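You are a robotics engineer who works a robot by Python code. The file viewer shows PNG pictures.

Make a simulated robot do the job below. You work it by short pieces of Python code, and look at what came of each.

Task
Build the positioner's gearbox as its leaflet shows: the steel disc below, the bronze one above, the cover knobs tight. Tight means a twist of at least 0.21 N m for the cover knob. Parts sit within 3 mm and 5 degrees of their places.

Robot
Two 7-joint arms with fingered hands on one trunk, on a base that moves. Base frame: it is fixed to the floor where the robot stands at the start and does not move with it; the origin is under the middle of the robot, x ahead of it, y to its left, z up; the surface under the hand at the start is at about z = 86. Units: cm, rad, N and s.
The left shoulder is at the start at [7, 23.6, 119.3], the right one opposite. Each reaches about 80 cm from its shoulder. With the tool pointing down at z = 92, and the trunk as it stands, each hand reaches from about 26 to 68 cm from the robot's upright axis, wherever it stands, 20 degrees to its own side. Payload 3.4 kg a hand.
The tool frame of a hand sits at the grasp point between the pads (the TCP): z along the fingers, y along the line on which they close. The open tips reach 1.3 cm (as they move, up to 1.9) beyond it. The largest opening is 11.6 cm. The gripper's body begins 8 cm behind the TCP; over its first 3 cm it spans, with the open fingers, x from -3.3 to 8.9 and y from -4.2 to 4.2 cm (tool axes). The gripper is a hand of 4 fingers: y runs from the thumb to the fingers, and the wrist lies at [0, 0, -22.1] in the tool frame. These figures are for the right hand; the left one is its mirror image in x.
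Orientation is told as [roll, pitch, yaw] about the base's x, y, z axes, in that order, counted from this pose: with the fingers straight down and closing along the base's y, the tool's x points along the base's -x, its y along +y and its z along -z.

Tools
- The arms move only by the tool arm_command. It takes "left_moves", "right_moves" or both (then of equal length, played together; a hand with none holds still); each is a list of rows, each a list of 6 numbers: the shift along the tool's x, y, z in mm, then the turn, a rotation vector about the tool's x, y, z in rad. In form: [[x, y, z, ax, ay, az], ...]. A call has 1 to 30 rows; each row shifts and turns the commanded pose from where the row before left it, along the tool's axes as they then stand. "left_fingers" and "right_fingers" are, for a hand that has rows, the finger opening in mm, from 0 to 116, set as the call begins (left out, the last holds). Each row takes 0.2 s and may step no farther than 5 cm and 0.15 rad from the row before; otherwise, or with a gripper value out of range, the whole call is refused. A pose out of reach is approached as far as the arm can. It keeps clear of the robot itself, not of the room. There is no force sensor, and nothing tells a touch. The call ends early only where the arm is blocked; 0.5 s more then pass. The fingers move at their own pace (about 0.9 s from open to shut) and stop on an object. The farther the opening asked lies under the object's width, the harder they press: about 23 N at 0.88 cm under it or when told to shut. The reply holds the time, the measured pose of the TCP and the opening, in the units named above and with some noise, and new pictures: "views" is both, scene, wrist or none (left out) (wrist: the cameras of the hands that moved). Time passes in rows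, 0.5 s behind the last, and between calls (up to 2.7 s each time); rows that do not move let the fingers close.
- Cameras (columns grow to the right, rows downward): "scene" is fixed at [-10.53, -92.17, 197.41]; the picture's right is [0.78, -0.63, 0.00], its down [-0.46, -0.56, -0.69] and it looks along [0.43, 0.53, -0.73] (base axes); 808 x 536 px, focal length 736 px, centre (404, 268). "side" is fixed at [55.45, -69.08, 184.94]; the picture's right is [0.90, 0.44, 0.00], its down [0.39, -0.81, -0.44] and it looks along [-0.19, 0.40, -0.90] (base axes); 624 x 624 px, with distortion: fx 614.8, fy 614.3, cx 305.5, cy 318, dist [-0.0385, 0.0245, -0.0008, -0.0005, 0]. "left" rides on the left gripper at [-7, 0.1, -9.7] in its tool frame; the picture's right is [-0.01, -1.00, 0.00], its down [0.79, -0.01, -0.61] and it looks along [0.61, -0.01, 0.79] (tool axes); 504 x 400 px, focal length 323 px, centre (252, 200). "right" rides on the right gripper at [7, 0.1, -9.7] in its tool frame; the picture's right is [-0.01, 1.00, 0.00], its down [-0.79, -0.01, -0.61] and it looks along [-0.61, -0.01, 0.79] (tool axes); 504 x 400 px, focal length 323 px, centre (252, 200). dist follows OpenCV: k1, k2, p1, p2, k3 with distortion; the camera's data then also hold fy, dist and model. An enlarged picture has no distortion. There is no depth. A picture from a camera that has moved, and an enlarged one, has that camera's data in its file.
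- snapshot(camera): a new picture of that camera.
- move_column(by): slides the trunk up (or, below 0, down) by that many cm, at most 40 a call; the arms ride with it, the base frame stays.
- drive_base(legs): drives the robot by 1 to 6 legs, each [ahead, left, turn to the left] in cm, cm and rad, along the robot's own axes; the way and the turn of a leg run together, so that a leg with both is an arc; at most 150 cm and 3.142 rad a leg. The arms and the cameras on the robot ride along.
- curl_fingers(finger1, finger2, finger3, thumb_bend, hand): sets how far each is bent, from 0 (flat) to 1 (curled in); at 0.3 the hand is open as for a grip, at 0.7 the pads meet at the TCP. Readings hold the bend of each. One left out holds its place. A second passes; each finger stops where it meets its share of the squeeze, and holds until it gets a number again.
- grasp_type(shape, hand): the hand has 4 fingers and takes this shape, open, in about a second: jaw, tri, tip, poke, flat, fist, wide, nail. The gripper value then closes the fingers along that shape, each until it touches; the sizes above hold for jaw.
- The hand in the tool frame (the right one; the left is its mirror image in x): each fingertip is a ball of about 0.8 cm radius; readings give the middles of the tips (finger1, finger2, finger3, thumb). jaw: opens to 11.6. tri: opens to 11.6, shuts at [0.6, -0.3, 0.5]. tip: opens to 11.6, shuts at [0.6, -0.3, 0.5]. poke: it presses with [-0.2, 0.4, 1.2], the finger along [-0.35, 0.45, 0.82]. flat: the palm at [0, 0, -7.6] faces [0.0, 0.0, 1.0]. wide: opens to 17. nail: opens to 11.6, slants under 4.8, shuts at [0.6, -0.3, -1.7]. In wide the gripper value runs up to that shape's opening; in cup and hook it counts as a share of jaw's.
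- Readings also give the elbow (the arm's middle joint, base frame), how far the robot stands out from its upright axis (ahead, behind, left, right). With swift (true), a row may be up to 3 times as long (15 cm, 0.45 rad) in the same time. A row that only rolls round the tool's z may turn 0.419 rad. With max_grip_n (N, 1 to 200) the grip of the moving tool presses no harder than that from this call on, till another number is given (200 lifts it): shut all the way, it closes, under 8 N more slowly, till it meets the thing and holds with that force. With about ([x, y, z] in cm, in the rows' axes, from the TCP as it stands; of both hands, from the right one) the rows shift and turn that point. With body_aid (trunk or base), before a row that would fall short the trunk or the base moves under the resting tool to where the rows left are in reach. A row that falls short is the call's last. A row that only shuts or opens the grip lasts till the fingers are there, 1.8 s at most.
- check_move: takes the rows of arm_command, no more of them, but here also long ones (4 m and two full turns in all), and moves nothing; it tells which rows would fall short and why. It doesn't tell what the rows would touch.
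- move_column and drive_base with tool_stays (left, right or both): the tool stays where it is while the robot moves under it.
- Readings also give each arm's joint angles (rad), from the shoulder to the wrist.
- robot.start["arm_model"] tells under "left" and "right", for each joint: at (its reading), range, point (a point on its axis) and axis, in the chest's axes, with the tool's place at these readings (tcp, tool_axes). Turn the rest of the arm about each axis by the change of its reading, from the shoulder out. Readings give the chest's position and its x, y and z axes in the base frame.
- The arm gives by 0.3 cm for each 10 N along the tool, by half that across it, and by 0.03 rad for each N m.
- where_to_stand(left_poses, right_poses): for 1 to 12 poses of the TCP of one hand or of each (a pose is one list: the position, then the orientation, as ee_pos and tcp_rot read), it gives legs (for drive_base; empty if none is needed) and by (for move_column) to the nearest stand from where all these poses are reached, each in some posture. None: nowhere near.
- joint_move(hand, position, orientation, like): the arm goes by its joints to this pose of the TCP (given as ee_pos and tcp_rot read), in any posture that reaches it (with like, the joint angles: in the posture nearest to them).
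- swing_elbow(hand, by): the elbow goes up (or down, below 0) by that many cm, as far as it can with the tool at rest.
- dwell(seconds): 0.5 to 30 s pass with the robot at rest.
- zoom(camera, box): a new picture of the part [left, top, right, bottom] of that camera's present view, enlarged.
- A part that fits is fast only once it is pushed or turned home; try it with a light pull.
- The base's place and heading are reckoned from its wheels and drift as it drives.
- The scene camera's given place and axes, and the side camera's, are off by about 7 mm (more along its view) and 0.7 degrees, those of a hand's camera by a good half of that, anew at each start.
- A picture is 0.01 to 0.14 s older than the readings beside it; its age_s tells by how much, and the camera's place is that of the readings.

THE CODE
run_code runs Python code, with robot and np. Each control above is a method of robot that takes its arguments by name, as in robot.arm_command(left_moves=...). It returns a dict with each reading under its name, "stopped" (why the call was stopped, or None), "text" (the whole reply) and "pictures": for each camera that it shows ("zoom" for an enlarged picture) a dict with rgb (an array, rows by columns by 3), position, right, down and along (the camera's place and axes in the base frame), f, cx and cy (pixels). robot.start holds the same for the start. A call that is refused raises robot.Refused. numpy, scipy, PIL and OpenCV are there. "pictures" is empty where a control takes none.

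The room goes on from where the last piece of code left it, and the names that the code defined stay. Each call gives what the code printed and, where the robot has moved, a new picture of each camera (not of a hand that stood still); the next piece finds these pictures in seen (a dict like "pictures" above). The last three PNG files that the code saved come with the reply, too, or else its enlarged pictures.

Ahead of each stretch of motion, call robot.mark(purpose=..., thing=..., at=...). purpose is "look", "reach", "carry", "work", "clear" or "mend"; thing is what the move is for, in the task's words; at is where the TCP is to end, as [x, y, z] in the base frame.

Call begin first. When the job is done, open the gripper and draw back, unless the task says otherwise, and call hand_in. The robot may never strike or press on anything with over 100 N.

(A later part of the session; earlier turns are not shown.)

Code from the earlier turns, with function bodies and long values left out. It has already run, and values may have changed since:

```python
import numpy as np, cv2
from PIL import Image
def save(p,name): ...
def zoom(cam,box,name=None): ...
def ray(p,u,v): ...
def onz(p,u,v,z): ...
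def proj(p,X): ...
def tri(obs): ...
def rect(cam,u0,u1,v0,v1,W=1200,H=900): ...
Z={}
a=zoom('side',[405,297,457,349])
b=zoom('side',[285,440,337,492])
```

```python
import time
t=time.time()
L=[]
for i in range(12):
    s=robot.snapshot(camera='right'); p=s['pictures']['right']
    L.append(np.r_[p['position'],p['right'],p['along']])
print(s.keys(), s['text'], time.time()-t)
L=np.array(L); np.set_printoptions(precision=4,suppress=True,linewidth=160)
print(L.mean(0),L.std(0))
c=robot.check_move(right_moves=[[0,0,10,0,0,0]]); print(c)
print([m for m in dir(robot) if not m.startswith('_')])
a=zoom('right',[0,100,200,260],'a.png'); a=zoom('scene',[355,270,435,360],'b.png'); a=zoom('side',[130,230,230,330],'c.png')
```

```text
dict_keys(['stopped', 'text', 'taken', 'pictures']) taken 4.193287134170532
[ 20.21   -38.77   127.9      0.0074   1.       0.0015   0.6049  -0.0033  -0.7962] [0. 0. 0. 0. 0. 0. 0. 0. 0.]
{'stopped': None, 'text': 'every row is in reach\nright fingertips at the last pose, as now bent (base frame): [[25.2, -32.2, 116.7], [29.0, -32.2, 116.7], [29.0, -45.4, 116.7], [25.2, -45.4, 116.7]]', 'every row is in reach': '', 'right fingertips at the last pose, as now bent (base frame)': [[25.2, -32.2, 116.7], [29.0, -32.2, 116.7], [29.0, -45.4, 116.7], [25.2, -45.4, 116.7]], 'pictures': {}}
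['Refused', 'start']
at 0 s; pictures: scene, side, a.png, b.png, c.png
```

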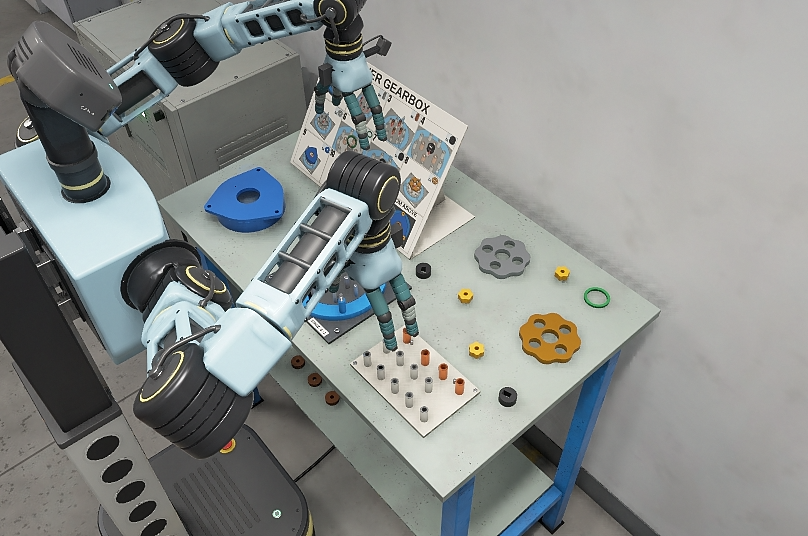

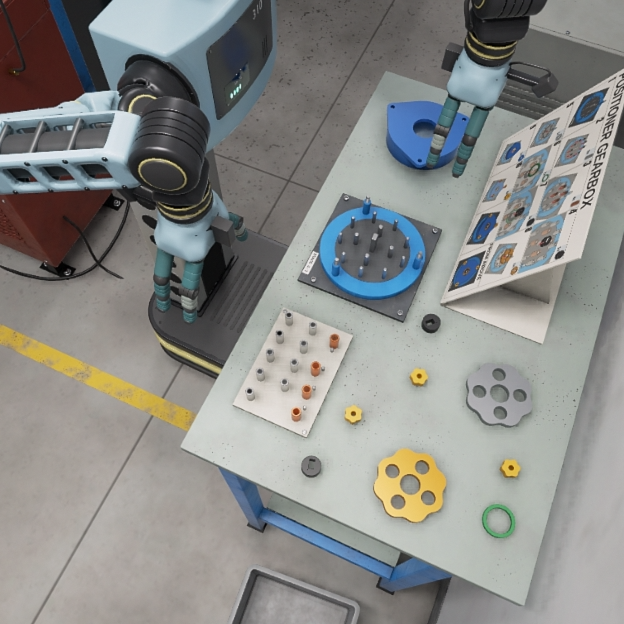

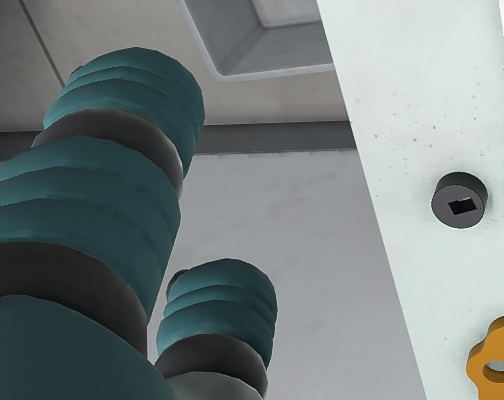

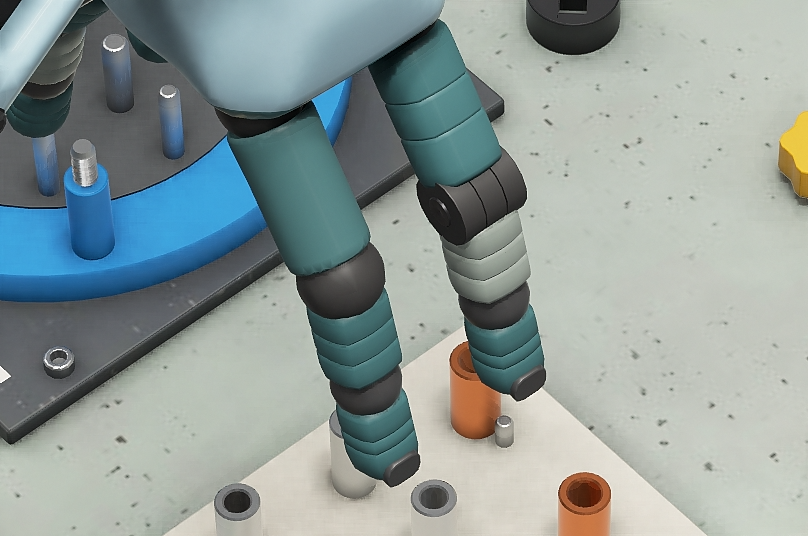

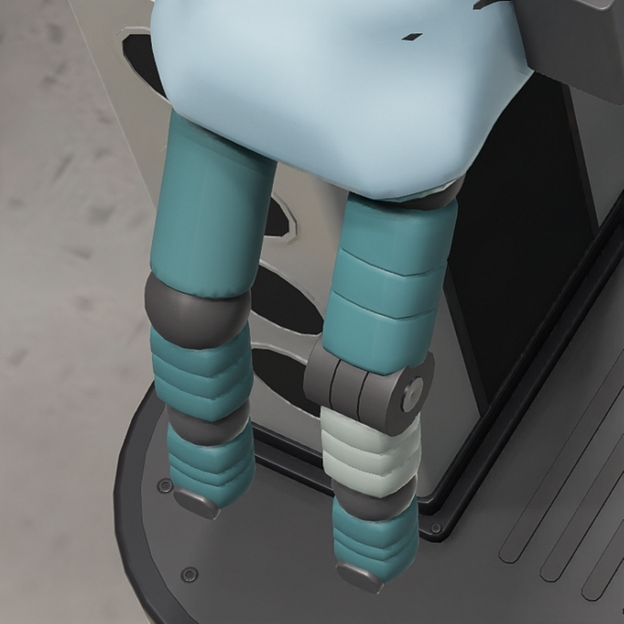

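```python
from scipy.spatial.transform import Rotation as Rot
from scipy.optimize import least_squares
from scipy import ndimage as ndi
CAL={c:np.zeros(6) for c in ['side','scene','left','right']}
VIEW={}   # per-view correction (hand cameras)
CURVIEW={'left':'l0','right':'r0','side':'side','scene':'scene'}
def rawR(p):
    R=np.stack([p['right'],p['down'],p['along']],1).astype(float)
    u,s,vt=np.linalg.svd(R); return u@vt
def campose(p,cal=None,view=None):
    cal=cal or CAL; view=VIEW if view is None else view
    c=cal[p['cam']]; R=rawR(p); o=np.array(p['position'],float)
    o=o+R@c[:3]; R=R@Rot.from_rotvec(c[3:]).as_matrix()
    v=view.get(p.get('view'))
    if v is not None:
        o=o+R@v[:3]; R=R@Rot.from_rotvec(v[3:]).as_matrix()
    return o,R
def zoom(cam,box,name=None):
    z=robot.zoom(camera=cam,box=[float(b) for b in box]); p=z['pictures']['zoom']; p['cam']=cam; p['view']=CURVIEW[cam]
    if name: save(p,name)
    return p
def ray(p,u,v):
    o,R=campose(p); d=R@np.array([(u-p['cx'])/p['f'],(v-p['cy'])/p.get('fy',p['f']),1]); return o,d/np.linalg.norm(d)
def proj(p,X):
    o,R=campose(p); Y=(np.asarray(X,float)-o)@R
    x=Y[...,0]/Y[...,2];y=Y[...,1]/Y[...,2]
    if 'dist' in p:
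        k1,k2,p1,p2,k3=p['dist']; r2=x*x+y*y; s=1+k1*r2+k2*r2*r2
        x,y=x*s+2*p1*x*y+p2*(r2+2*x*x), y*s+p1*(r2+2*y*y)+2*p2*x*y
    return np.stack([p['cx']+p['f']*x,p['cy']+p.get('fy',p['f'])*y],-1)
for k,p in Z.items():
    p['cam']={'s':'side','l':'left','r':'right','c':'scene'}[k[0]]; p['view']=CURVIEW[p['cam']]
FULL={}
for c in CAL:
    FULL[c]=dict(robot.start['pictures'][c]); FULL[c]['cam']=c; FULL[c]['view']=CURVIEW[c]
OBS=[]  # (landmark, slim picture, xn, yn, sigma rad)
def slim(p): return {k:v for k,v in p.items() if k!='rgb'}
def addobs(name,p,u,v,sig=1.0):
    OBS.append((name,slim(p),(u-p['cx'])/p['f'],(v-p['cy'])/p['f'],sig/p['f']))
def adds(p,d,sig=1.0):
    for k,(u,v) in d.items(): addobs(k,p,u,v,sig)
adds(Z['s_house6'],dict(p0=(462,370),p1=(486,261),p2=(421,161),p3=(299,117),p4=(177,145),p5=(106,236),p6=(122,347),p7=(222,428),p8=(358,438),q0=(394,314),q1=(333,195),q2=(197,239),q3=(254,358),s0=(558,343),s1=(261,27),s2=(83,382)))
adds(Z['l_house'],dict(p0=(277,133),p1=(191,151),p2=(137,219),p3=(142,296),p4=(192,349),p5=(265,358),p6=(333,324),p7=(367,255),p8=(348,177),q0=(252,191),q1=(186,257),q2=(248,314),q3=(315,256),s0=(260,87),s1=(113,346),s2=(387,343)))
names=['g%d'%i for i in range(9)]+['o%d'%i for i in range(4)]
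adds(Z['s_rack'],dict(zip(names,[(285,65),(243,146),(199,230),(155,316),(109,405),(390,108),(350,191),(308,276),(265,363),(487,168),(404,291),(364,395),(317,494)])))
adds(Z['r_rack'],dict(zip(names,[(436,117),(344,121),(252,124),(161,127),(70,130),(423,217),(337,221),(251,224),(166,227),(396,304),(270,292),(177,302),(89,304)])))
adds(Z['c_rack'],{k:v for k,v in zip(names,[(167,151),(228,211),(291,272),(356,334),(422,399),None,(315,149),(378,208),(443,269),None,(428,146),(509,208),(582,275)]) if v})
adds(Z['s_cover'],dict(h0=(503,222),h1=(100,154),h2=(252,457)))
adds(Z['c_cover'],dict(h0=(449,108),h1=(185,302),h2=(548,331)))
LM={}
def trin(name):
    A=np.zeros((3,3));b=np.zeros(3)
    for n,p,x,y,s in OBS:
        if n==name:
            o,R=campose(p);d=R@np.array([x,y,1]);d/=np.linalg.norm(d);M=np.eye(3)-np.outer(d,d);A+=M;b+=M@o
    return np.linalg.solve(A,b)
for n in sorted({o[0] for o in OBS}): LM[n]=trin(n); print(n,LM[n])
```

```text
g0 [ 32.6172 -28.9279  93.5615]
g1 [ 32.75   -32.4877  93.4305]
g2 [ 32.8766 -36.0693  93.2879]
g3 [ 33.0341 -39.626   93.0976]
g4 [ 33.1741 -43.2152  92.8793]
g5 [ 36.7882 -28.3683  91.4761]
g6 [ 37.1027 -32.2551  93.1443]
g7 [ 37.2424 -35.8525  93.027 ]
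g8 [ 37.3939 -39.4384  92.8684]
h0 [44.502  25.1486 94.2765]
h1 [30.4858 21.9815 93.9834]
h2 [40.4274 11.2949 94.2501]
o0 [ 41.1091 -28.8912  91.2234]
o1 [ 40.6238 -34.8004  92.8247]
o2 [ 41.1181 -38.9442  92.7502]
o3 [ 41.2731 -42.8961  92.5787]
p0 [45.8019 -9.0007 91.1393]
p1 [44.9748 -4.9605 91.283 ]
p2 [41.6261 -2.2839 91.2355]
p3 [37.3672 -2.4064 91.1422]
p4 [34.1792 -5.1413 91.0908]
p5 [33.5487 -9.2996 90.9388]
p6 [ 35.758  -12.8981  90.9622]
p7 [ 39.7832 -14.187   90.9398]
p8 [ 43.7718 -12.6516  90.9771]
q0 [43.0565 -7.9912 91.0827]
q1 [39.5867 -4.7491 91.1613]
q2 [36.2847 -8.1611 91.0018]
q3 [ 39.7068 -11.4629  91.0451]
s0 [48.2414 -7.9137 92.9704]
s1 [35.169  -0.8395 92.7327]
s2 [ 35.5361 -15.5781  92.6201]
at 0 s; pictures: none, as the robot has not moved
```

```python
Z['r_parts']=zoom('right',[165,160,395,320],'a.png')
Z['c_parts']=zoom('scene',[400,225,620,415],'b.png')
a=zoom('right',[370,50,504,200]); Z['r_house']=a
b=zoom('left',[380,60,504,180]); Z['l_rack']=b
c=zoom('left',[0,40,130,175]); Z['l_cover']=c
d=zoom('scene',[295,270,385,350]); Z['c_house']=d
Image.fromarray(np.vstack([np.hstack([a['rgb'],b['rgb']]),np.hstack([c['rgb'],cv2.resize(d['rgb'],(504,400))])])).save('c.png')
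```

```text
at 0 s; pictures: a.png, b.png, c.png
```

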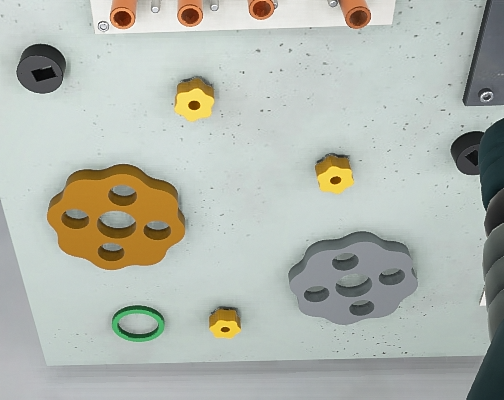

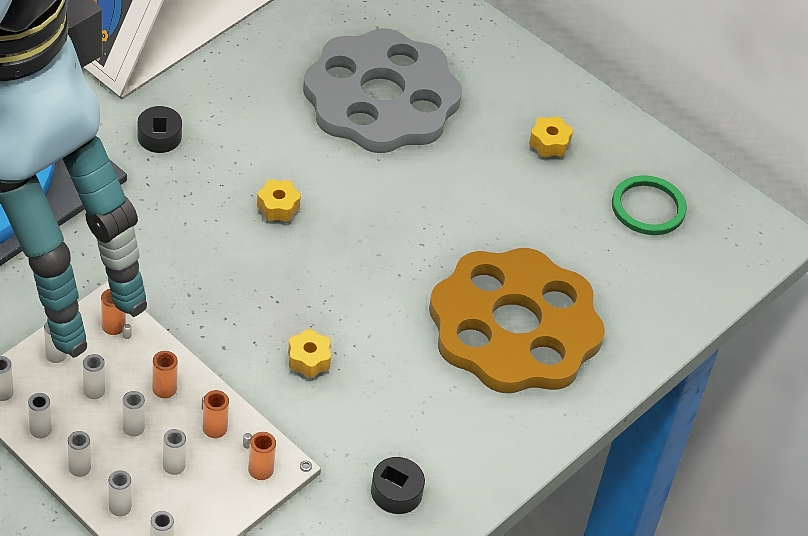

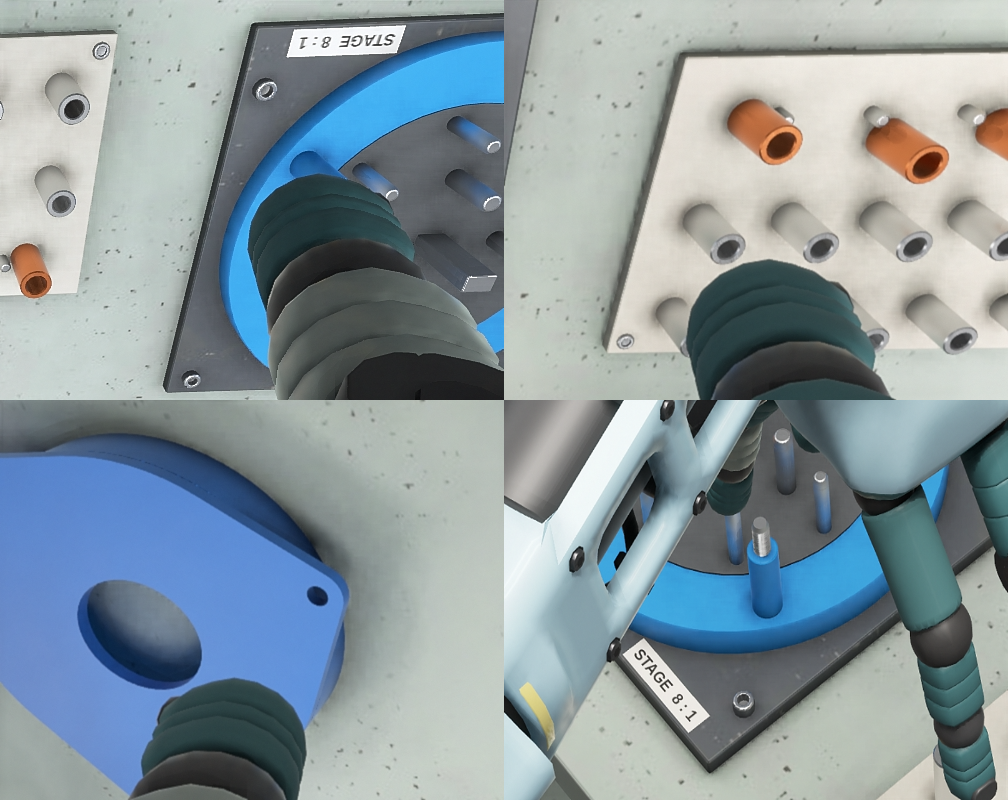

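```python
adds(Z['r_house'],dict(p5=(493,146),q2=(492,203),p6=(392,195),m0=(266,89),m1=(192,380),k0=(101,50)))
adds(Z['l_rack'],dict(o0=(276,145),o1=(423,164),g5=(223,248),g6=(316,246),g7=(409,245),g2=(455,339),k0=(121,341)))
adds(Z['l_cover'],dict(h2=(317,196)))
adds(Z['c_house'],{k:(u*808/504,v*536/400) for k,(u,v) in dict(s2=(256,123),p7=(318,76),q3=(278,35),m0=(239,300)).items()},1.5)
adds(Z['r_parts'],dict(n0=(194,105),n1=(335,180),n2=(225,328),db=(117,223),ds=(354,285),ring=(138,324)))
adds(Z['c_parts'],dict(n0=(310,348),n1=(279,195),n2=(552,131),db=(517,314),ds=(382,83),ring=(649,203)))
adds(Z['s_parts'],dict(n0=(40,191),n1=(238,78),n2=(518,357),db=(212,405),ds=(482,131),ring=(482,518)))
adds(Z['s_rack'],dict(k0=(268,49),k1=(354,586)))
adds(Z['r_rack'],dict(k0=(466,54),k1=(64,316)))
adds(Z['c_rack'],dict(k0=(114,191),k1=(651,313),n0=(657,126)))
adds(Z['l_house'],dict(m1=(447,44),m0=(400,346),m2=(58,50),m3=(90,371)))
adds(Z['s_house6'],dict(m3=(137,34)))
pc=zoom('side',[290,180,460,340]); adds(pc,dict(m3=(205,84),m2=(532,205),m1=(403,504),m0=(85,383)))
GROUPS=[['p%d'%i for i in range(9)],['q%d'%i for i in range(4)],['s0','s1','s2'],['g%d'%i for i in range(9)],['o%d'%i for i in range(4)],['n0','n1','n2'],['h0','h1','h2'],['m0','m1','m2','m3'],['k0','k1'],['db','ds']]
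from scipy.sparse import lil_matrix
VSIG=np.array([.02,.02,.02,.001,.001,.001])
def bundle(verbose=True):
    cnt={}
    for o in OBS: cnt.setdefault(o[0],set()).add(o[1]['view'])
    names=sorted(n for n in cnt if len(cnt[n])>1)
    obs=[o for o in OBS if o[0] in names]
    for n in names:
        if n not in LM: LM[n]=trin(n)
    cams=['side','scene','left','right']
    views=sorted({o[1]['view'] for o in obs if o[1]['cam'] in('left','right')})
    x0=np.r_[np.concatenate([CAL[c] for c in cams]),np.concatenate([VIEW.get(v,np.zeros(6)) for v in views]),np.concatenate([LM[n] for n in names])]
    nv=len(views)
    O=np.array([o[1]['position'] for o in obs],float);R=np.array([rawR(o[1]) for o in obs])
    ci=np.array([cams.index(o[1]['cam']) for o in obs]); vi=np.array([views.index(o[1]['view']) if o[1]['view'] in views else nv for o in obs]); li=np.array([names.index(o[0]) for o in obs])
    xy=np.array([[o[2],o[3]] for o in obs]); sg=np.array([o[4] for o in obs])
    pri=np.array([[.5,.5,.9,.009,.009,.009]]*2+[[.25,.25,.4,.005,.005,.005]]*2)
    G=[[names.index(n) for n in g if n in names] for g in GROUPS]; G=[g for g in G if len(g)>1]
    def parts(x): return x[:24].reshape(4,6),x[24:24+6*nv].reshape(nv,6),x[24+6*nv:].reshape(-1,3)
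    def rep(x):
        C,V,X=parts(x); V2=np.vstack([V,np.zeros(6)])
        Y=np.einsum('nij,ni->nj',R,X[li]-O)-C[ci,:3]
        Y=np.einsum('nij,ni->nj',Rot.from_rotvec(C[:,3:]).as_matrix()[ci],Y)-V2[vi,:3]
        Y=np.einsum('nij,ni->nj',Rot.from_rotvec(V2[:,3:]).as_matrix()[vi],Y)
        return (Y[:,:2]/Y[:,2:]-xy)/sg[:,None]
    def res(x):
        C,V,X=parts(x); r=rep(x).ravel(); r=np.sign(r)*np.sqrt(2*4*(np.sqrt(1+r*r/4)-1)+1e-18)
        return np.r_[r,(C/pri).ravel(),(V/VSIG).ravel(),np.concatenate([(X[g,2]-X[g,2].mean())/0.01 for g in G])]
    s=least_squares(res,x0,x_scale='jac',method='lm' if len(x0)<len(res(x0)) else 'trf')
    C,V,X=parts(s.x)
    for i,c in enumerate(cams): CAL[c]=C[i].copy()
    for i,v in enumerate(views): VIEW[v]=V[i].copy()
    for i,n in enumerate(names): LM[n]=X[i].copy()
    r=rep(s.x); cov=np.linalg.inv(s.jac.T@s.jac); sd=np.sqrt(np.diag(cov))
    if verbose:
        print('rms',np.sqrt((r**2).mean()))
        for i,c in enumerate(cams): print(c,C[i],'sd',sd[6*i:6*i+6])
        for k in np.argsort(-np.abs(r).max(1))[:5]: print('  worst',obs[k][0],obs[k][1]['view'],r[k])
        print('lm sd',sd[24+6*nv:].reshape(-1,3).mean(0))
bundle()
for n in sorted(LM): print(n,LM[n].round(2),end='; ')
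```

```text
rms 5.367605780172878
side [ 0.1128  0.0731  0.3084 -0.0048  0.005  -0.0013] sd [0.2993 0.2789 0.4332 0.0024 0.0029 0.0027]
scene [ 0.3351  0.3637  0.3615 -0.0151 -0.0036  0.0098] sd [0.3113 0.2961 0.589  0.0022 0.0024 0.0026]
left [ 0.1209 -0.0039 -0.7127  0.0031  0.003  -0.0018] sd [0.2131 0.2159 0.2372 0.0033 0.0029 0.0027]
right [ 0.1996 -0.2542 -0.1507 -0.0033 -0.0007 -0.001 ] sd [0.1892 0.2047 0.2255 0.0026 0.0028 0.0027]
  worst g2 l0 [-85.2877   0.9958]
  worst p7 scene [-1.2981 -0.0798]
  worst p4 l0 [-0.3112 -1.2093]
  worst g2 scene [1.2067 0.0172]
  worst p7 l0 [ 1.1231 -0.4534]
lm sd [0.2298 0.2223 0.3119]
db [ 62.54 -44.92  87.16]; ds [ 70.48 -24.36  87.17]; g0 [ 32.89 -27.98  89.87]; g1 [ 33.   -31.77  89.87]; g2 [ 33.13 -35.6   89.87]; g3 [ 33.23 -39.34  89.87]; g4 [ 33.32 -43.13  89.87]; g5 [ 37.33 -27.85  89.87]; g6 [ 37.48 -31.63  89.86]; g7 [ 37.59 -35.42  89.86]; g8 [ 37.71 -39.21  89.87]; h0 [45.   27.97 89.77]; h1 [30.53 24.52 89.77]; h2 [40.75 13.72 89.77]; k0 [ 31.23 -26.34  86.9 ]; k1 [ 43.96 -44.54  86.9 ]; m0 [ 32.96 -18.43  87.2 ]; m1 [ 49.73 -17.74  87.2 ]; m2 [49.21  1.35 87.2 ]; m3 [30.85  0.85 87.2 ]; n0 [ 49.87 -38.53  87.8 ]; n1 [ 57.15 -27.71  87.8 ]; n2 [ 75.94 -35.74  87.8 ]; o0 [ 41.7  -28.46  89.87]; o1 [ 41.03 -34.41  89.87]; o2 [ 41.52 -38.73  89.87]; o3 [ 41.63 -42.86  89.87]; p0 [46.41 -9.31 91.14]; p1 [45.56 -5.21 91.14]; p2 [42.22 -2.54 91.14]; p3 [37.98 -2.7  91.14]; p4 [34.83 -5.47 91.14]; p5 [34.23 -9.68 91.14]; p6 [ 36.44 -13.26  91.14]; p7 [ 40.47 -14.59  91.14]; p8 [ 44.42 -13.03  91.13]; q0 [43.68 -8.32 91.13]; q1 [40.18 -5.03 91.13]; q2 [36.92 -8.51 91.13]; q3 [ 40.34 -11.8   91.13]; ring [ 77.07 -43.95  86.48]; s0 [48.85 -8.18 92.83]; s1 [35.8  -1.17 92.83]; s2 [ 36.21 -15.95  92.83];
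at 0 s; pictures: 051_zoom.png
```

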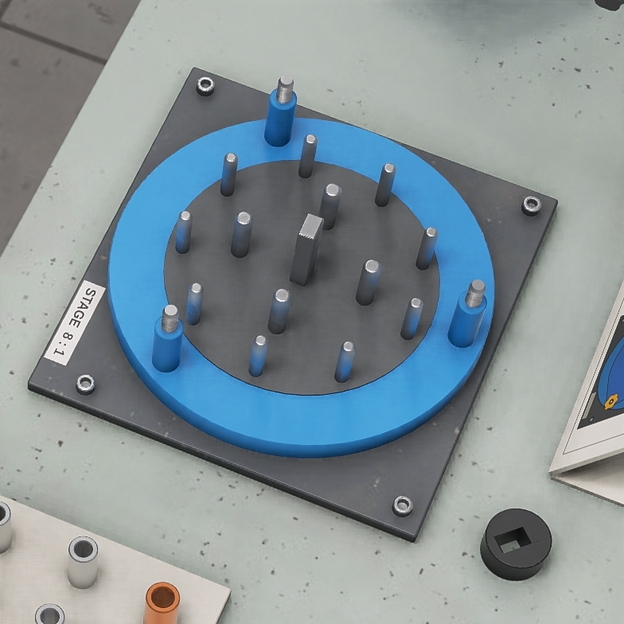

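```python
OBS[:]=[(('g3',)+o[1:]) if (o[0]=='g2' and o[1]['view']=='l0') else o for o in OBS]
bundle()
for n in sorted(LM): print(n,LM[n].round(2),end='; ')
print()
def zoomat(cam,X,half,name=None):
    # enlarged picture around world point X, half = half-size in cm
    full=FULL[cam]; uv=proj(full,X); o,R=campose(full); d=((np.array(X)-o)@R)[2]
    H,W=full['rgb'].shape[:2]; h=max(half*full['f']/d,H/12.); w=h*W/H
    u=np.clip(uv[0],w,W-w) if 2*w<W else W/2; v=np.clip(uv[1],h,H-h) if 2*h<H else H/2
    return zoom(cam,[max(0,u-w),max(0,v-h),min(W,u+w),min(H,v+h)],name)
PIX=0.5
def sample(p,uv):
    im=np.asarray(p['rgb'],np.float32)
    return np.stack([ndi.map_coordinates(im[...,k],[uv[...,1]-PIX,uv[...,0]-PIX],order=1,mode='nearest') for k in range(3)],-1)
def ortho(p,C,half,n=600,z=None):
    # top view: picture's up = +x, picture's left = +y
    t=np.linspace(half,-half,n); X=np.zeros((n,n,3)); X[...,0]=C[0]+t[:,None]; X[...,1]=C[1]+t[None,:]; X[...,2]=C[2] if z is None else z
    m=(proj(p,X)-PIX).astype(np.float32)
    return cv2.remap(np.asarray(p['rgb']),m[...,0],m[...,1],cv2.INTER_CUBIC)
def fitcircle(p,C,r,search=0.1,arc=(0,360),fixr=False,pol=0,n=72,iters=3,ret=False):
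    C=np.array(C,float); th=np.radians(np.linspace(arc[0],arc[1],n,endpoint=False)); D=np.stack([np.cos(th),np.sin(th),0*th],1)
    for it in range(iters):
        s=np.linspace(-search,search,61)
        P=C+D[:,None,:]*(r+s)[None,:,None]; uv=proj(p,P); I=sample(p,uv)
        step=np.linalg.norm(uv[:,1]-uv[:,0],axis=1).mean()
        G=ndi.gaussian_filter1d(I,max(1,0.7/step),axis=1,order=1)
        g=np.linalg.norm(G,axis=2) if pol==0 else np.maximum(0,pol*G.sum(2))
        k=np.clip(g.argmax(1),1,59); i=np.arange(n); a,b,c=g[i,k-1],g[i,k],g[i,k+1]
        off=np.clip(0.5*(a-c)/np.minimum(a-2*b+c,-1e-9),-1,1)
        E=C+D*(r+s[k]+off*(s[1]-s[0]))[:,None]; w=np.clip(b/(np.median(b)+1e-9),0,1)
        f=lambda x:w*(np.linalg.norm(E[:,:2]-x[:2],axis=1)-(r if fixr else x[2]))
        so=least_squares(f,np.r_[C[:2],r] if not fixr else C[:2],loss='cauchy',f_scale=max(0.008,search/10))
        C[:2]=so.x[:2]
        if not fixr: r=so.x[2]
        search=max(search*0.6,0.04)
    e=float(np.median(np.abs(f(so.x))))
    return (C,r,e,E) if ret else (C,r,e)
def circ(C,r,n=60):
    th=np.linspace(0,2*np.pi,n); return np.array(C)+r*np.stack([np.cos(th),np.sin(th),0*th],1)
def draw(p,curves,scale=1,col=(255,0,0)):
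    im=np.ascontiguousarray(cv2.resize(np.asarray(p['rgb']),None,fx=scale,fy=scale,interpolation=cv2.INTER_CUBIC))
    for c in curves:
        uv=proj(p,np.atleast_2d(c))*scale-0.5
        if len(uv)==1: cv2.circle(im,tuple(np.round(uv[0]*16).astype(int).tolist()),32,col,-1,cv2.LINE_AA,4)
        else: cv2.polylines(im,[np.round(uv*16).astype(np.int32)],False,col,1,cv2.LINE_AA,4)
    return im
def show(im,name): Image.fromarray(im).save(name)
HC=np.mean([LM['p%d'%i] for i in range(9)],0); print('centre',HC)
for n in ['p%d'%i for i in range(9)]+['q0','q1','q2','q3','s0','s1','s2']:
    d=LM[n]-HC; print(n,round(np.hypot(d[0],d[1]),3),round(np.degrees(np.arctan2(d[1],d[0])),2))
p=zoomat('side',LM['g2'],4)
for n in ['g2','g3','g7']:
    print(n,fitcircle(p,LM[n],0.68,0.12),fitcircle(p,LM[n],0.42,0.1))
p=zoomat('side',LM['o2'],4)
for n in ['o1','o2','o3']:
    print(n,fitcircle(p,LM[n],0.8,0.12),fitcircle(p,LM[n],0.55,0.1))
a=zoomat('right',LM['g7'],3); b=zoomat('left',LM['q0'],3); c=zoomat('left',LM['s0'],3); d=zoomat('left',HC,3)
show(np.vstack([np.hstack([a['rgb'],b['rgb']]),np.hstack([c['rgb'],d['rgb']])]),'a.png')
ps=zoomat('side',LM['ds'],6.5); pb=zoomat('side',LM['db'],6.5)
show(np.hstack([ortho(ps,LM['ds'],6.5,650),ortho(pb,LM['db'],6.5,650)]),'b.png')
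```

```text
rms 0.3893252772889857
side [ 0.1287  0.031   0.3071 -0.0054  0.0046 -0.0012] sd [0.2992 0.2781 0.433  0.0024 0.0029 0.0027]
scene [ 0.2524  0.3664  0.4031 -0.015  -0.0027  0.0096] sd [0.3098 0.2958 0.588  0.0022 0.0024 0.0026]
left [ 0.1224 -0.0252 -0.717   0.002   0.0049 -0.0017] sd [0.213  0.2157 0.2371 0.0033 0.0027 0.0027]
right [ 0.1763 -0.2502 -0.1742 -0.0041 -0.0013 -0.001 ] sd [0.1886 0.2046 0.2253 0.0026 0.0028 0.0027]
  worst p7 scene [-1.349  -0.0505]
  worst p4 l0 [-0.3721 -1.2227]
  worst p7 l0 [ 1.1006 -0.4051]
  worst p0 l0 [0.2173 1.0502]
  worst m0 l0 [-1.0491 -0.2513]
lm sd [0.2294 0.2193 0.3097]
db [ 62.52 -44.97  87.26]; ds [ 70.45 -24.43  87.26]; g0 [ 32.9  -28.03  89.93]; g1 [ 33.01 -31.82  89.93]; g2 [ 33.11 -35.62  89.93]; g3 [ 33.23 -39.39  89.93]; g4 [ 33.33 -43.17  89.93]; g5 [ 37.34 -27.91  89.93]; g6 [ 37.49 -31.69  89.93]; g7 [ 37.6  -35.48  89.93]; g8 [ 37.71 -39.25  89.93]; h0 [45.   27.81 89.86]; h1 [30.54 24.36 89.86]; h2 [40.75 13.59 89.86]; k0 [ 31.24 -26.41  86.98]; k1 [ 43.96 -44.58  86.98]; m0 [ 32.97 -18.5   87.28]; m1 [ 49.73 -17.81  87.28]; m2 [49.19  1.26 87.28]; m3 [30.86  0.74 87.28]; n0 [ 49.86 -38.59  87.88]; n1 [ 57.13 -27.78  87.88]; n2 [ 75.91 -35.79  87.88]; o0 [ 41.7  -28.53  89.95]; o1 [ 41.04 -34.47  89.95]; o2 [ 41.52 -38.78  89.95]; o3 [ 41.62 -42.9   89.95]; p0 [46.41 -9.39 91.2 ]; p1 [45.56 -5.29 91.2 ]; p2 [42.21 -2.62 91.2 ]; p3 [37.98 -2.79 91.2 ]; p4 [34.84 -5.55 91.2 ]; p5 [34.24 -9.76 91.2 ]; p6 [ 36.45 -13.34  91.2 ]; p7 [ 40.47 -14.66  91.2 ]; p8 [ 44.42 -13.1   91.2 ]; q0 [43.68 -8.4  91.2 ]; q1 [40.18 -5.12 91.2 ]; q2 [36.92 -8.59 91.2 ]; q3 [ 40.35 -11.87  91.2 ]; ring [ 77.03 -44.    86.59]; s0 [48.84 -8.25 92.89]; s1 [35.8  -1.26 92.89]; s2 [ 36.22 -16.02  92.89]; 
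centre [40.2867 -8.4992 91.2022]
p0 6.186 -8.27
p1 6.172 31.37
p2 6.183 71.84
p3 6.161 111.98
p4 6.193 151.58
p5 6.176 -168.19
p6 6.175 -128.43
p7 6.162 -88.26
p8 6.181 -48.07
q0 3.392 1.66
q1 3.383 91.77
q2 3.364 -178.49
q3 3.373 -88.98
s0 8.559 1.66
s1 8.517 121.78
s2 8.554 -118.4
g2 (array([ 33.1256, -35.6118,  89.9342]), np.float64(0.6546030645835422), 0.0042903867087791024) (array([ 33.1393, -35.6304,  89.9342]), np.float64(0.45311575205983945), 0.0009231353619458288)
g3 (array([ 33.2341, -39.3974,  89.9335]), np.float64(0.6577967792024378), 0.005474323992607515) (array([ 33.2512, -39.4156,  89.9335]), np.float64(0.4530209500719779), 0.001175723209930026)
g7 (array([ 37.6153, -35.4765,  89.9329]), np.float64(0.6562849511052783), 0.0050992624926490815) (array([ 37.6261, -35.4991,  89.9329]), np.float64(0.4525825126365382), 0.0010651580255136876)
o1 (array([ 41.0637, -34.4622,  89.949 ]), np.float64(0.7545008719651575), 0.006310035221654751) (array([ 41.0714, -34.4839,  89.949 ]), np.float64(0.5513994805351257), 0.0011008708376375465)
o2 (array([ 41.5223, -38.7963,  89.9486]), np.float64(0.7561617103603346), 0.006217704813116744) (array([ 41.5363, -38.8191,  89.9486]), np.float64(0.5527895023782122), 0.001059877480991268)
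o3 (array([ 41.6643, -42.936 ,  89.9477]), np.float64(0.7583438870955593), 0.006574794907586976) (array([ 41.6765, -42.9591,  89.9477]), np.float64(0.5513322242199051), 0.0010966492428383266)
at 0 s; pictures: a.png, b.png
```

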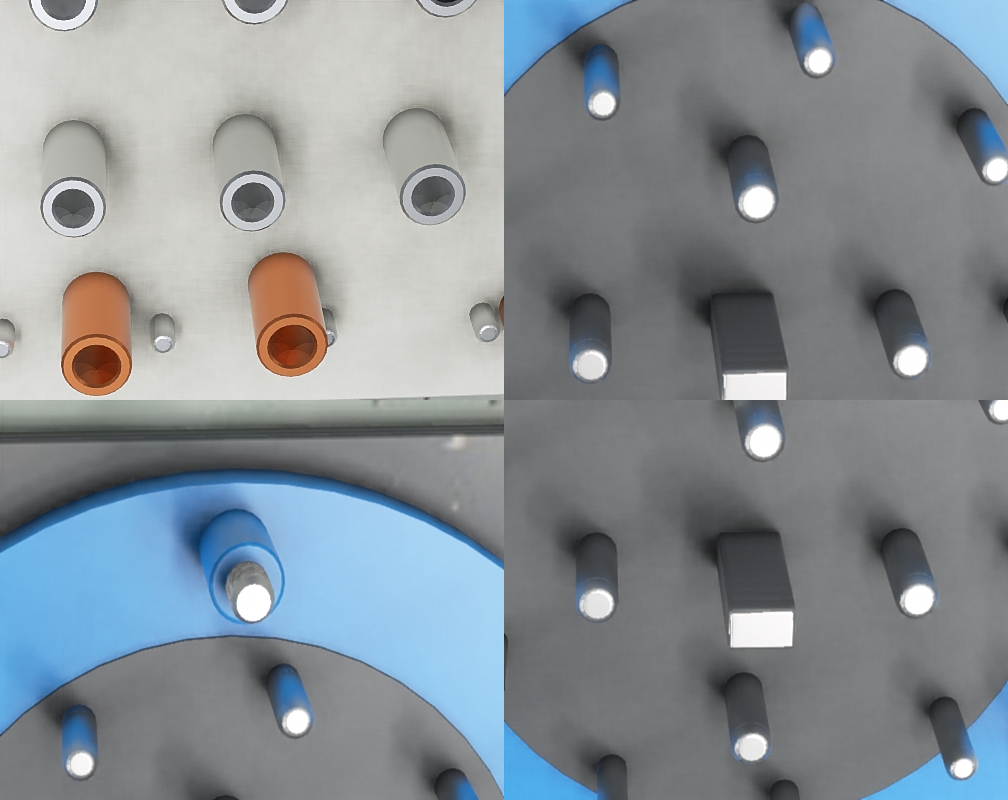

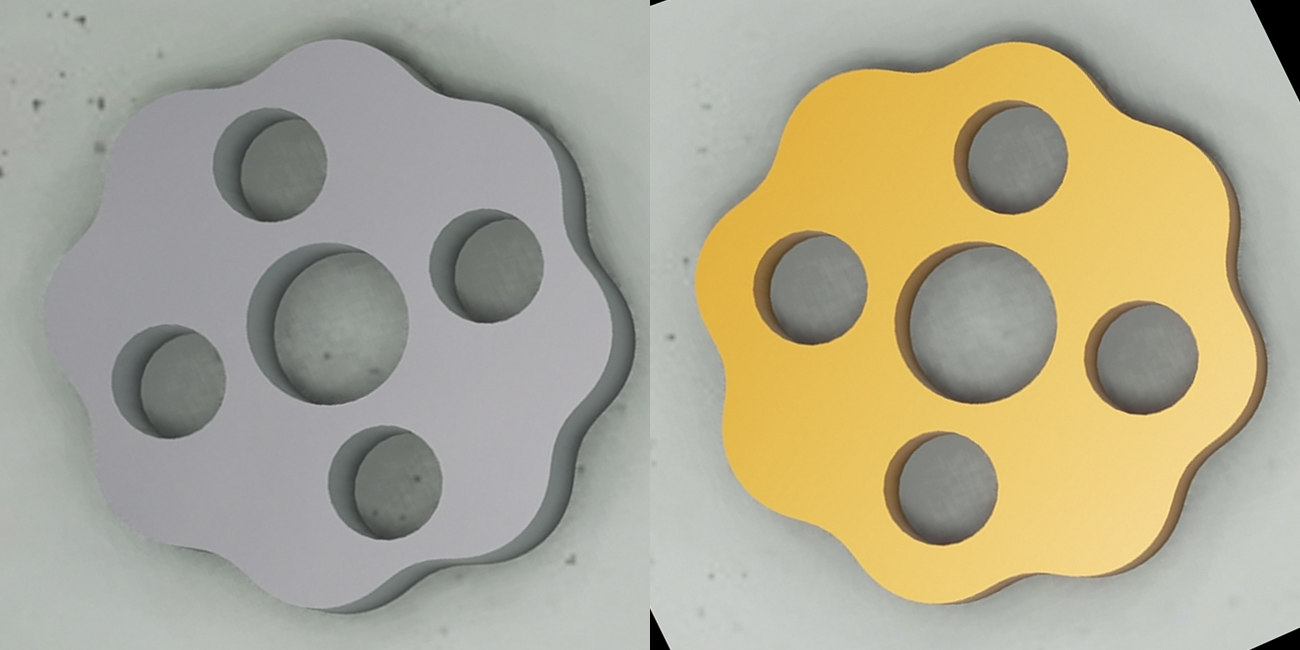

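```python
for name,P in [('steel',[70.5,-24.4,88]),('bronze',[62.5,-45,88]),('ring',[77,-44,88]),('n2',[76,-35.8,88]),('n1',[57,-27.8,88])]:
    r=robot.where_to_stand(right_poses=[P+[0,0,0]]); print(name,r['text'])
r=robot.where_to_stand(right_poses=[[77,-44,88,0,0,0],[76,-35.8,88,0,0,0],[70.5,-24.4,88,0,0,0],[40,-8.5,92,0,0,0],[33,-43,90,0,0,0],[33,-28,90,0,0,0],[34,-5,92,0,0,0]]); print(r['text'])
zoom('scene',[80,330,620,536],'a.png')
zoom('side',[120,200,400,624],'b.png')
zoom('left',[100,170,400,400],'c.png')
```

```text
steel legs: [[7.5, -15.0, 0.0], [0.0, 0.0, 0.524]]
by: 0.0
bronze legs: [[7.5, -15.0, 0.0], [0.0, 0.0, 0.262]]
by: 0.0
ring legs: [[7.5, -30.0, 0.0], [0.0, 0.0, 1.047]]
by: -10.0
n2 legs: [[7.5, -22.5, 0.0], [0.0, 0.0, 1.047]]
by: 0.0
n1 legs: [[0.0, 0.0, 0.262]]
by: 0.0
legs: [[7.5, -30.0, 0.0], [0.0, 0.0, 1.047]]
by: 20.0
at 0 s; pictures: scene, side, a.png, b.png, c.png
```

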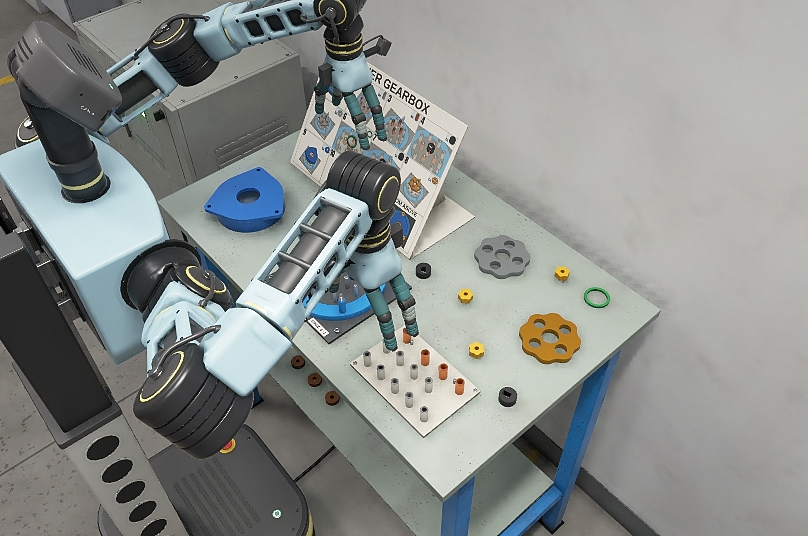

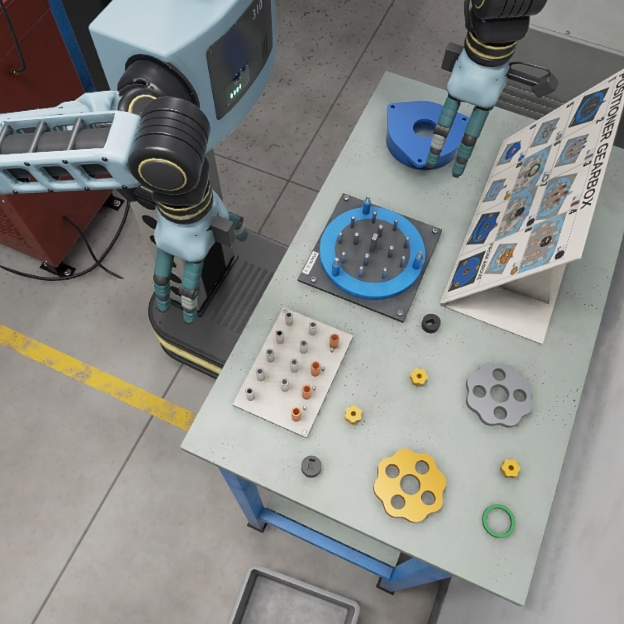

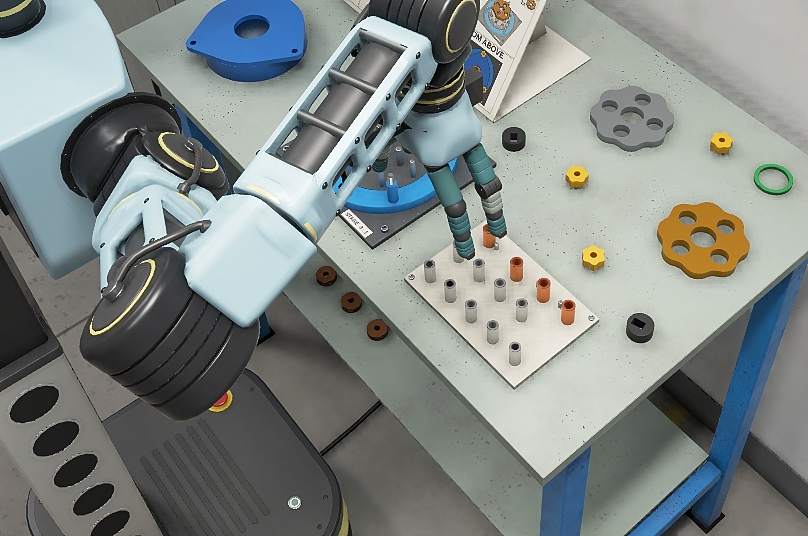

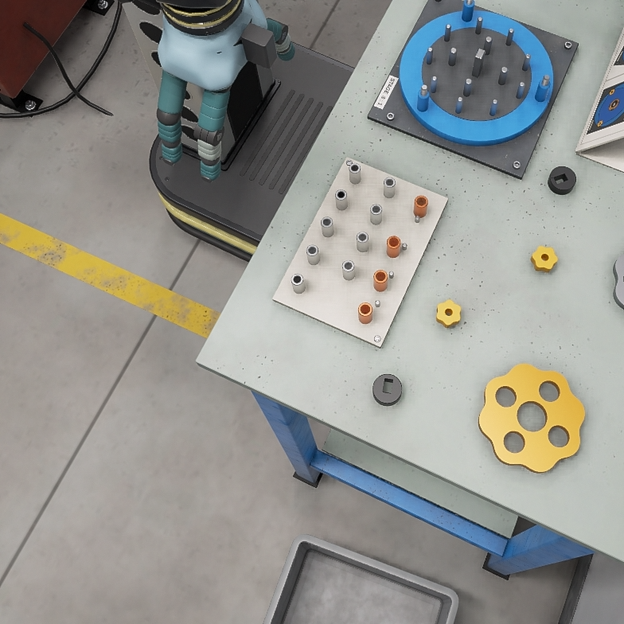

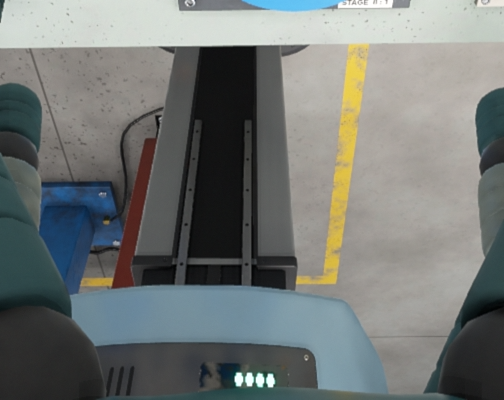

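```python
S=FULL['scene'];D=FULL['side']
pa=zoom('scene',[80,330,620,536]); pb=zoom('side',[120,200,400,624])
print('table corners',[onz(S,u,v,86.1).round(1) for u,v in [(442,500),(660,311),(159,201)]],[onz(D,u,v,86.1).round(1) for u,v in [(181,446),(524,604),(386,72)]])
print('leg feet',[onz(pb,u,v,0).round(1) for u,v in [(293,476),(316,487),(483,568),(507,579)]],[onz(pa,u,v,0).round(1) for u,v in [(706,531),(726,516),(264,342),(274,334)]])
for z in [15,20,25,30]:
    print(z,'base',[onz(pa,u,v,z).round(1) for u,v in [(250,372),(330,462),(340,505),(28,510)]],'shelf',[onz(pa,u,v,z).round(1) for u,v in [(400,415),(330,340),(530,530)]])
print('rail',tri([(pa,712,463),(pb,505,540)]))
print('leaflet',tri([(Z0,u,v) for Z0,u,v in [(zoom('scene',[280,50,480,260]),628,193),(zoom('side',[430,70,624,320]),508,469)]]))
print(tri([(Z0,u,v) for Z0,u,v in [(zoom('scene',[280,50,480,260]),482,533),(zoom('side',[430,70,624,320]),157,582)]]))
print(tri([(Z0,u,v) for Z0,u,v in [(zoom('scene',[280,50,480,260]),175,288),(zoom('side',[430,70,624,320]),311,180)]]))
AM=robot.start['arm_model']
R0=np.diag([-1.,1,-1])
def rpy2R(rpy): return Rot.from_euler('xyz',rpy).as_matrix()@R0
def R2rpy(R): return Rot.from_matrix(R@R0.T).as_euler('xyz')
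def fk(hand,q,allp=False):
    m=AM[hand]; R=np.eye(3);t=np.zeros(3);pts=[];axs=[]
    for i in range(7):
        a=np.array(m['axis'][i]);a=a/np.linalg.norm(a);p=np.array(m['point'][i])
        pts.append(R@p+t);axs.append(R@a)
        Ri=Rot.from_rotvec(a*(q[i]-m['at'][i])).as_matrix()
        t=t+R@(p-Ri@p);R=R@Ri
    T=R@np.array(m['tcp'])+t; RR=R@np.array(m['tool_axes']).T
    return (T,RR,np.array(pts),np.array(axs)) if allp else (T,RR)
def ik(hand,P,R,q0,chest=(0.2,-0.19,119.43),head=0.,iters=60):
    Rc=Rot.from_euler('z',head).as_matrix(); P=Rc.T@(np.array(P)-chest); R=Rc.T@R
    rg=np.array(AM[hand]['range']);q=np.array(q0,float)
    for it in range(iters):
        T,RR,pts,axs=fk(hand,q,True)
        e=np.r_[P-T,20*Rot.from_matrix(R@RR.T).as_rotvec()]
        if np.linalg.norm(e)<0.02: break
        J=np.vstack([np.cross(axs,T-pts).T,20*axs.T])
        w=np.ones(7)
        for _ in range(2):
            Jw=J*w; dq=w*(Jw.T@np.linalg.solve(Jw@Jw.T+1.0*np.eye(6),e))
            w=np.where(((q+dq<rg[:,0]+.03)&(dq<0))|((q+dq>rg[:,1]-.03)&(dq>0)),0.01,w)
        q=np.clip(q+dq*min(1,0.3/np.abs(dq).max()),rg[:,0]+.02,rg[:,1]-.02)
    return q,np.linalg.norm(e)
qr=np.array(robot.start['right_joint angles']);ql=np.array(robot.start['left_joint angles'])
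print(fk('right',qr))
for P in [(33,-28,90),(33,-43,90),(41.6,-43,90),(40,-8.5,92),(34,-5,92),(46,-5,92),(50,-20,88)]:
    print(P,[ (y,ik('right',P,rpy2R([0,0,np.radians(y)]),qr)[0].round(2).tolist()) for y in [0]],ik('right',P,rpy2R([0,0,0]),qr)[1])
```

```text
table corners [array([ 26.3, -55.8,  86.1]), array([ 84. , -53.9,  86.1]), array([24.2, 37.2, 86.1])] [array([ 27. , -55.2,  86.1]), array([ 83.8, -53.3,  86.1]), array([24.3, 36.7, 86.1])]
leg feet [array([ 30.9, -55. ,   0. ]), array([ 35.9, -54.8,   0. ]), array([ 71. , -53.8,   0. ]), array([ 75.8, -53.6,   0. ])] [array([ 71.6, -53.5,   0. ]), array([ 76.5, -53.9,   0. ]), array([30.8, 32.2,  0. ]), array([33.4, 32.5,  0. ])]
15 base [array([22.2, 18.8, 15. ]), array([23.6, -5.7, 15. ]), array([ 20.5, -13.3,  15. ]), array([-21.1,  20.1,  15. ])] shelf [array([38.6, -6.3, 15. ]), array([37.6, 15. , 15. ]), array([ 42.7, -37.4,  15. ])]
20 base [array([21.3, 15.8, 20. ]), array([22.7, -8.1, 20. ]), array([ 19.7, -15.5,  20. ]), array([-20.8,  17. ,  20. ])] shelf [array([37.2, -8.6, 20. ]), array([36.3, 12.1, 20. ]), array([ 41.3, -38.9,  20. ])]
25 base [array([20.4, 12.7, 25. ]), array([ 21.8, -10.5,  25. ]), array([ 18.8, -17.7,  25. ]), array([-20.5,  13.9,  25. ])] shelf [array([ 35.9, -11. ,  25. ]), array([35. ,  9.1, 25. ]), array([ 39.8, -40.4,  25. ])]
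30 base [array([19.5,  9.7, 30. ]), array([ 20.8, -12.9,  30. ]), array([ 18. , -19.9,  30. ]), array([-20.2,  10.8,  30. ])] shelf [array([ 34.5, -13.4,  30. ]), array([33.7,  6.2, 30. ]), array([ 38.3, -41.9,  30. ])]
rail (array([ 70.6869, -50.6362,  24.337 ]), [0.3645386891746438, 0.3645386891746545])
leaflet (array([ 70.752 , -11.7341, 112.1611]), [0.06823643960314689, 0.0682364396031595])
(array([ 55.6481, -12.6718,  86.669 ]), [0.13469582089885285, 0.13469582089885868])
(array([53.8822, 29.0533, 86.4704]), [0.004813933294221867, 0.004813933294213917])
(array([ 26.7933, -38.4492,  -0.9121]), array([[-1.    , -0.0013,  0.0045],
       [-0.0013,  1.    , -0.0015],
       [-0.0045, -0.0015, -1.    ]]))
(33, -28, 90) [(0, [-0.62, 2.01, 0.25, 2.36, -1.6, 1.03, 2.56])] 0.0004407080816989358
(33, -43, 90) [(0, [0.48, 1.83, -0.86, 2.12, -1.55, 1.14, 1.95])] 0.000376366902276769
(41.6, -43, 90) [(0, [0.35, 1.34, -0.44, 1.8, -1.79, 1.55, 1.89])] 0.003852679999566491
(40, -8.5, 92) [(0, [-1.13, 2.55, 0.96, 2.06, -1.4, 1.02, 2.89])] 2.1831070580688405
(34, -5, 92) [(0, [-1.13, 2.55, 1.17, 2.07, -1.39, 1.17, 2.88])] 4.318222293429887
(46, -5, 92) [(0, [-1.13, 2.55, 0.96, 1.95, -1.36, 0.93, 2.78])] 5.939204721379263
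(50, -20, 88) [(0, [0.82, 0.61, -0.83, 1.61, -2.17, 1.8, 2.27])] 0.0025915720786111
at 0 s; pictures: 075_zoom.png, 076_zoom.png, 077_zoom.png
```

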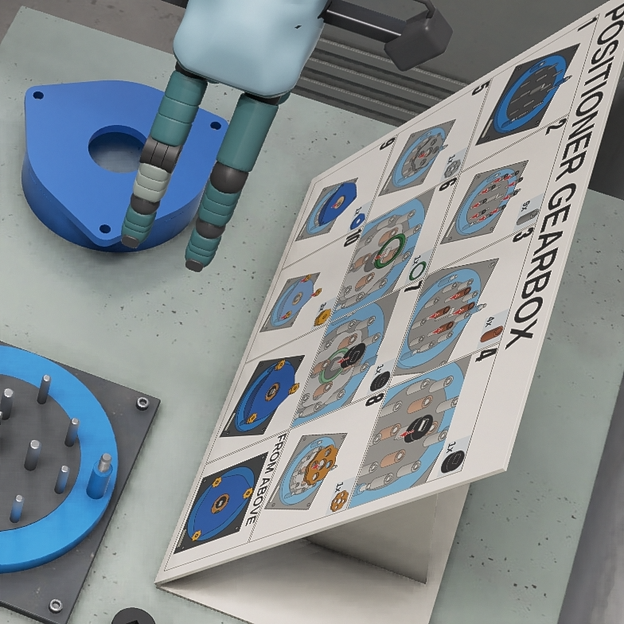

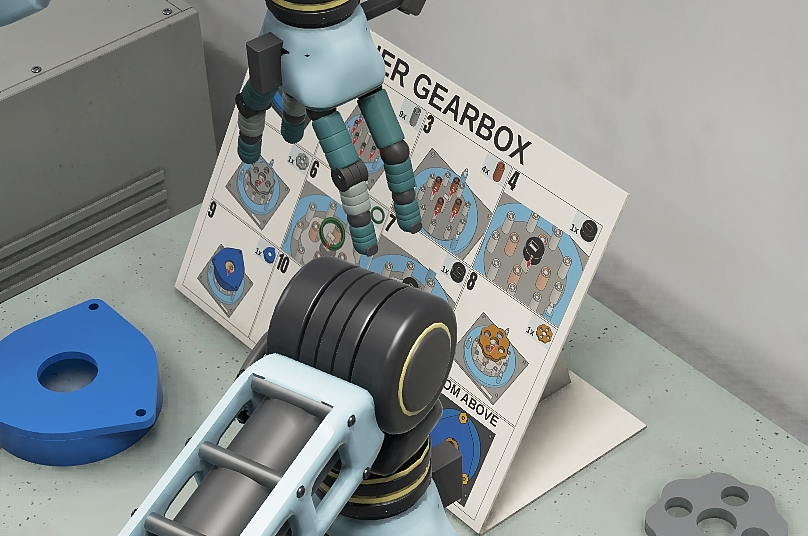

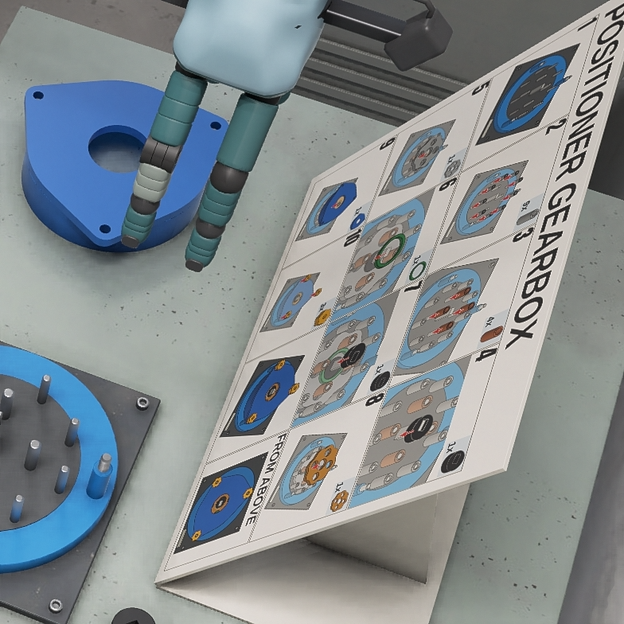

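```python
def fit3(views,C,r,search=0.1,arc=(0,360),pol=0):
    obs=[];out=[]
    for it in range(2):
        obs=[];out=[]
        for p in views:
            c,rr,e=fitcircle(p,C,r,search,arc=arc,pol=pol); u,v=proj(p,c); obs.append((p,u,v)); out.append((round(rr,3),round(e,4)))
        C,err=tri(obs); r=np.mean([o[0] for o in out])
    return C.round(3),out,np.round(err,3)
sH=zoomat('side',HC-[0,0,2],10); lH=zoomat('left',HC-[0,0,2],10)
print('floor',fit3([sH,lH],[HC[0],HC[1],88.3],7.1,0.4))
print('blue',fit3([sH,lH],[HC[0],HC[1],88.3],9.75,0.3))
s1=zoomat('side',HC,3); l1=zoomat('left',HC+[0,0,1],2)
a=zoomat('side',LM['s0'],3)
show(np.hstack([s1['rgb'],cv2.resize(l1['rgb'],(786,624))]),'a.png')
cA=onz(Z['s_camA'],319,296,87.6); cB=onz(Z['s_camB'],939-624,308,87.6); print(cA,cB)
cAc=zoomat('scene',cA,2);cBc=zoomat('scene',cB,2);cBr=zoomat('right',cB,2)
print('camA',fit3([Z['s_camA'],cAc],cA,1.5,0.2));print('camB',fit3([Z['s_camB'],cBc,cBr],cB,1.5,0.2))
show(np.hstack([cAc['rgb'][:,130:680],cBc['rgb'][:,130:680],cv2.resize(cBr['rgb'],(675,536))]),'b.png')
CC=np.mean([LM['h0'],LM['h1'],LM['h2']],0); print(CC,[ (np.linalg.norm(LM[h]-CC),np.degrees(np.arctan2(*(LM[h]-CC)[1::-1]))) for h in ['h0','h1','h2']])
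cc=zoomat('scene',CC-[0,0,1],8); cs=zoomat('side',CC-[0,0,1],11)
show(np.hstack([ortho(cc,CC,11,660),ortho(cs,CC,11,660)]),'c.png')
```

```text
floor (array([40.289, -8.544, 88.257]), [(np.float64(6.982), 0.0074), (np.float64(6.978), 0.0054)], array([0.034, 0.034]))
blue (array([40.286, -8.539, 88.196]), [(np.float64(9.697), 0.0071), (np.float64(9.719), 0.0054)], array([0.035, 0.035]))
[ 55.4313 -17.2188  87.6   ] [ 47.4091 -49.1988  87.6   ]
camA (array([ 55.422, -17.157,  87.532]), [(np.float64(1.588), 0.0044), (np.float64(1.592), 0.0057)], array([0.008, 0.008]))
camB (array([ 47.4  , -49.187,  87.644]), [(np.float64(1.565), 0.0067), (np.float64(1.586), 0.0053), (np.float64(1.588), 0.0041)], array([0.014, 0.033, 0.028]))
[38.7651 21.9204 89.8556] [(np.float64(8.578643828870167), np.float64(43.3568235481732)), (np.float64(8.576096824725385), np.float64(163.45179136998803)), (np.float64(8.565055382954126), np.float64(-76.61045505580492))]
at 0 s; pictures: a.png, b.png, c.png
```

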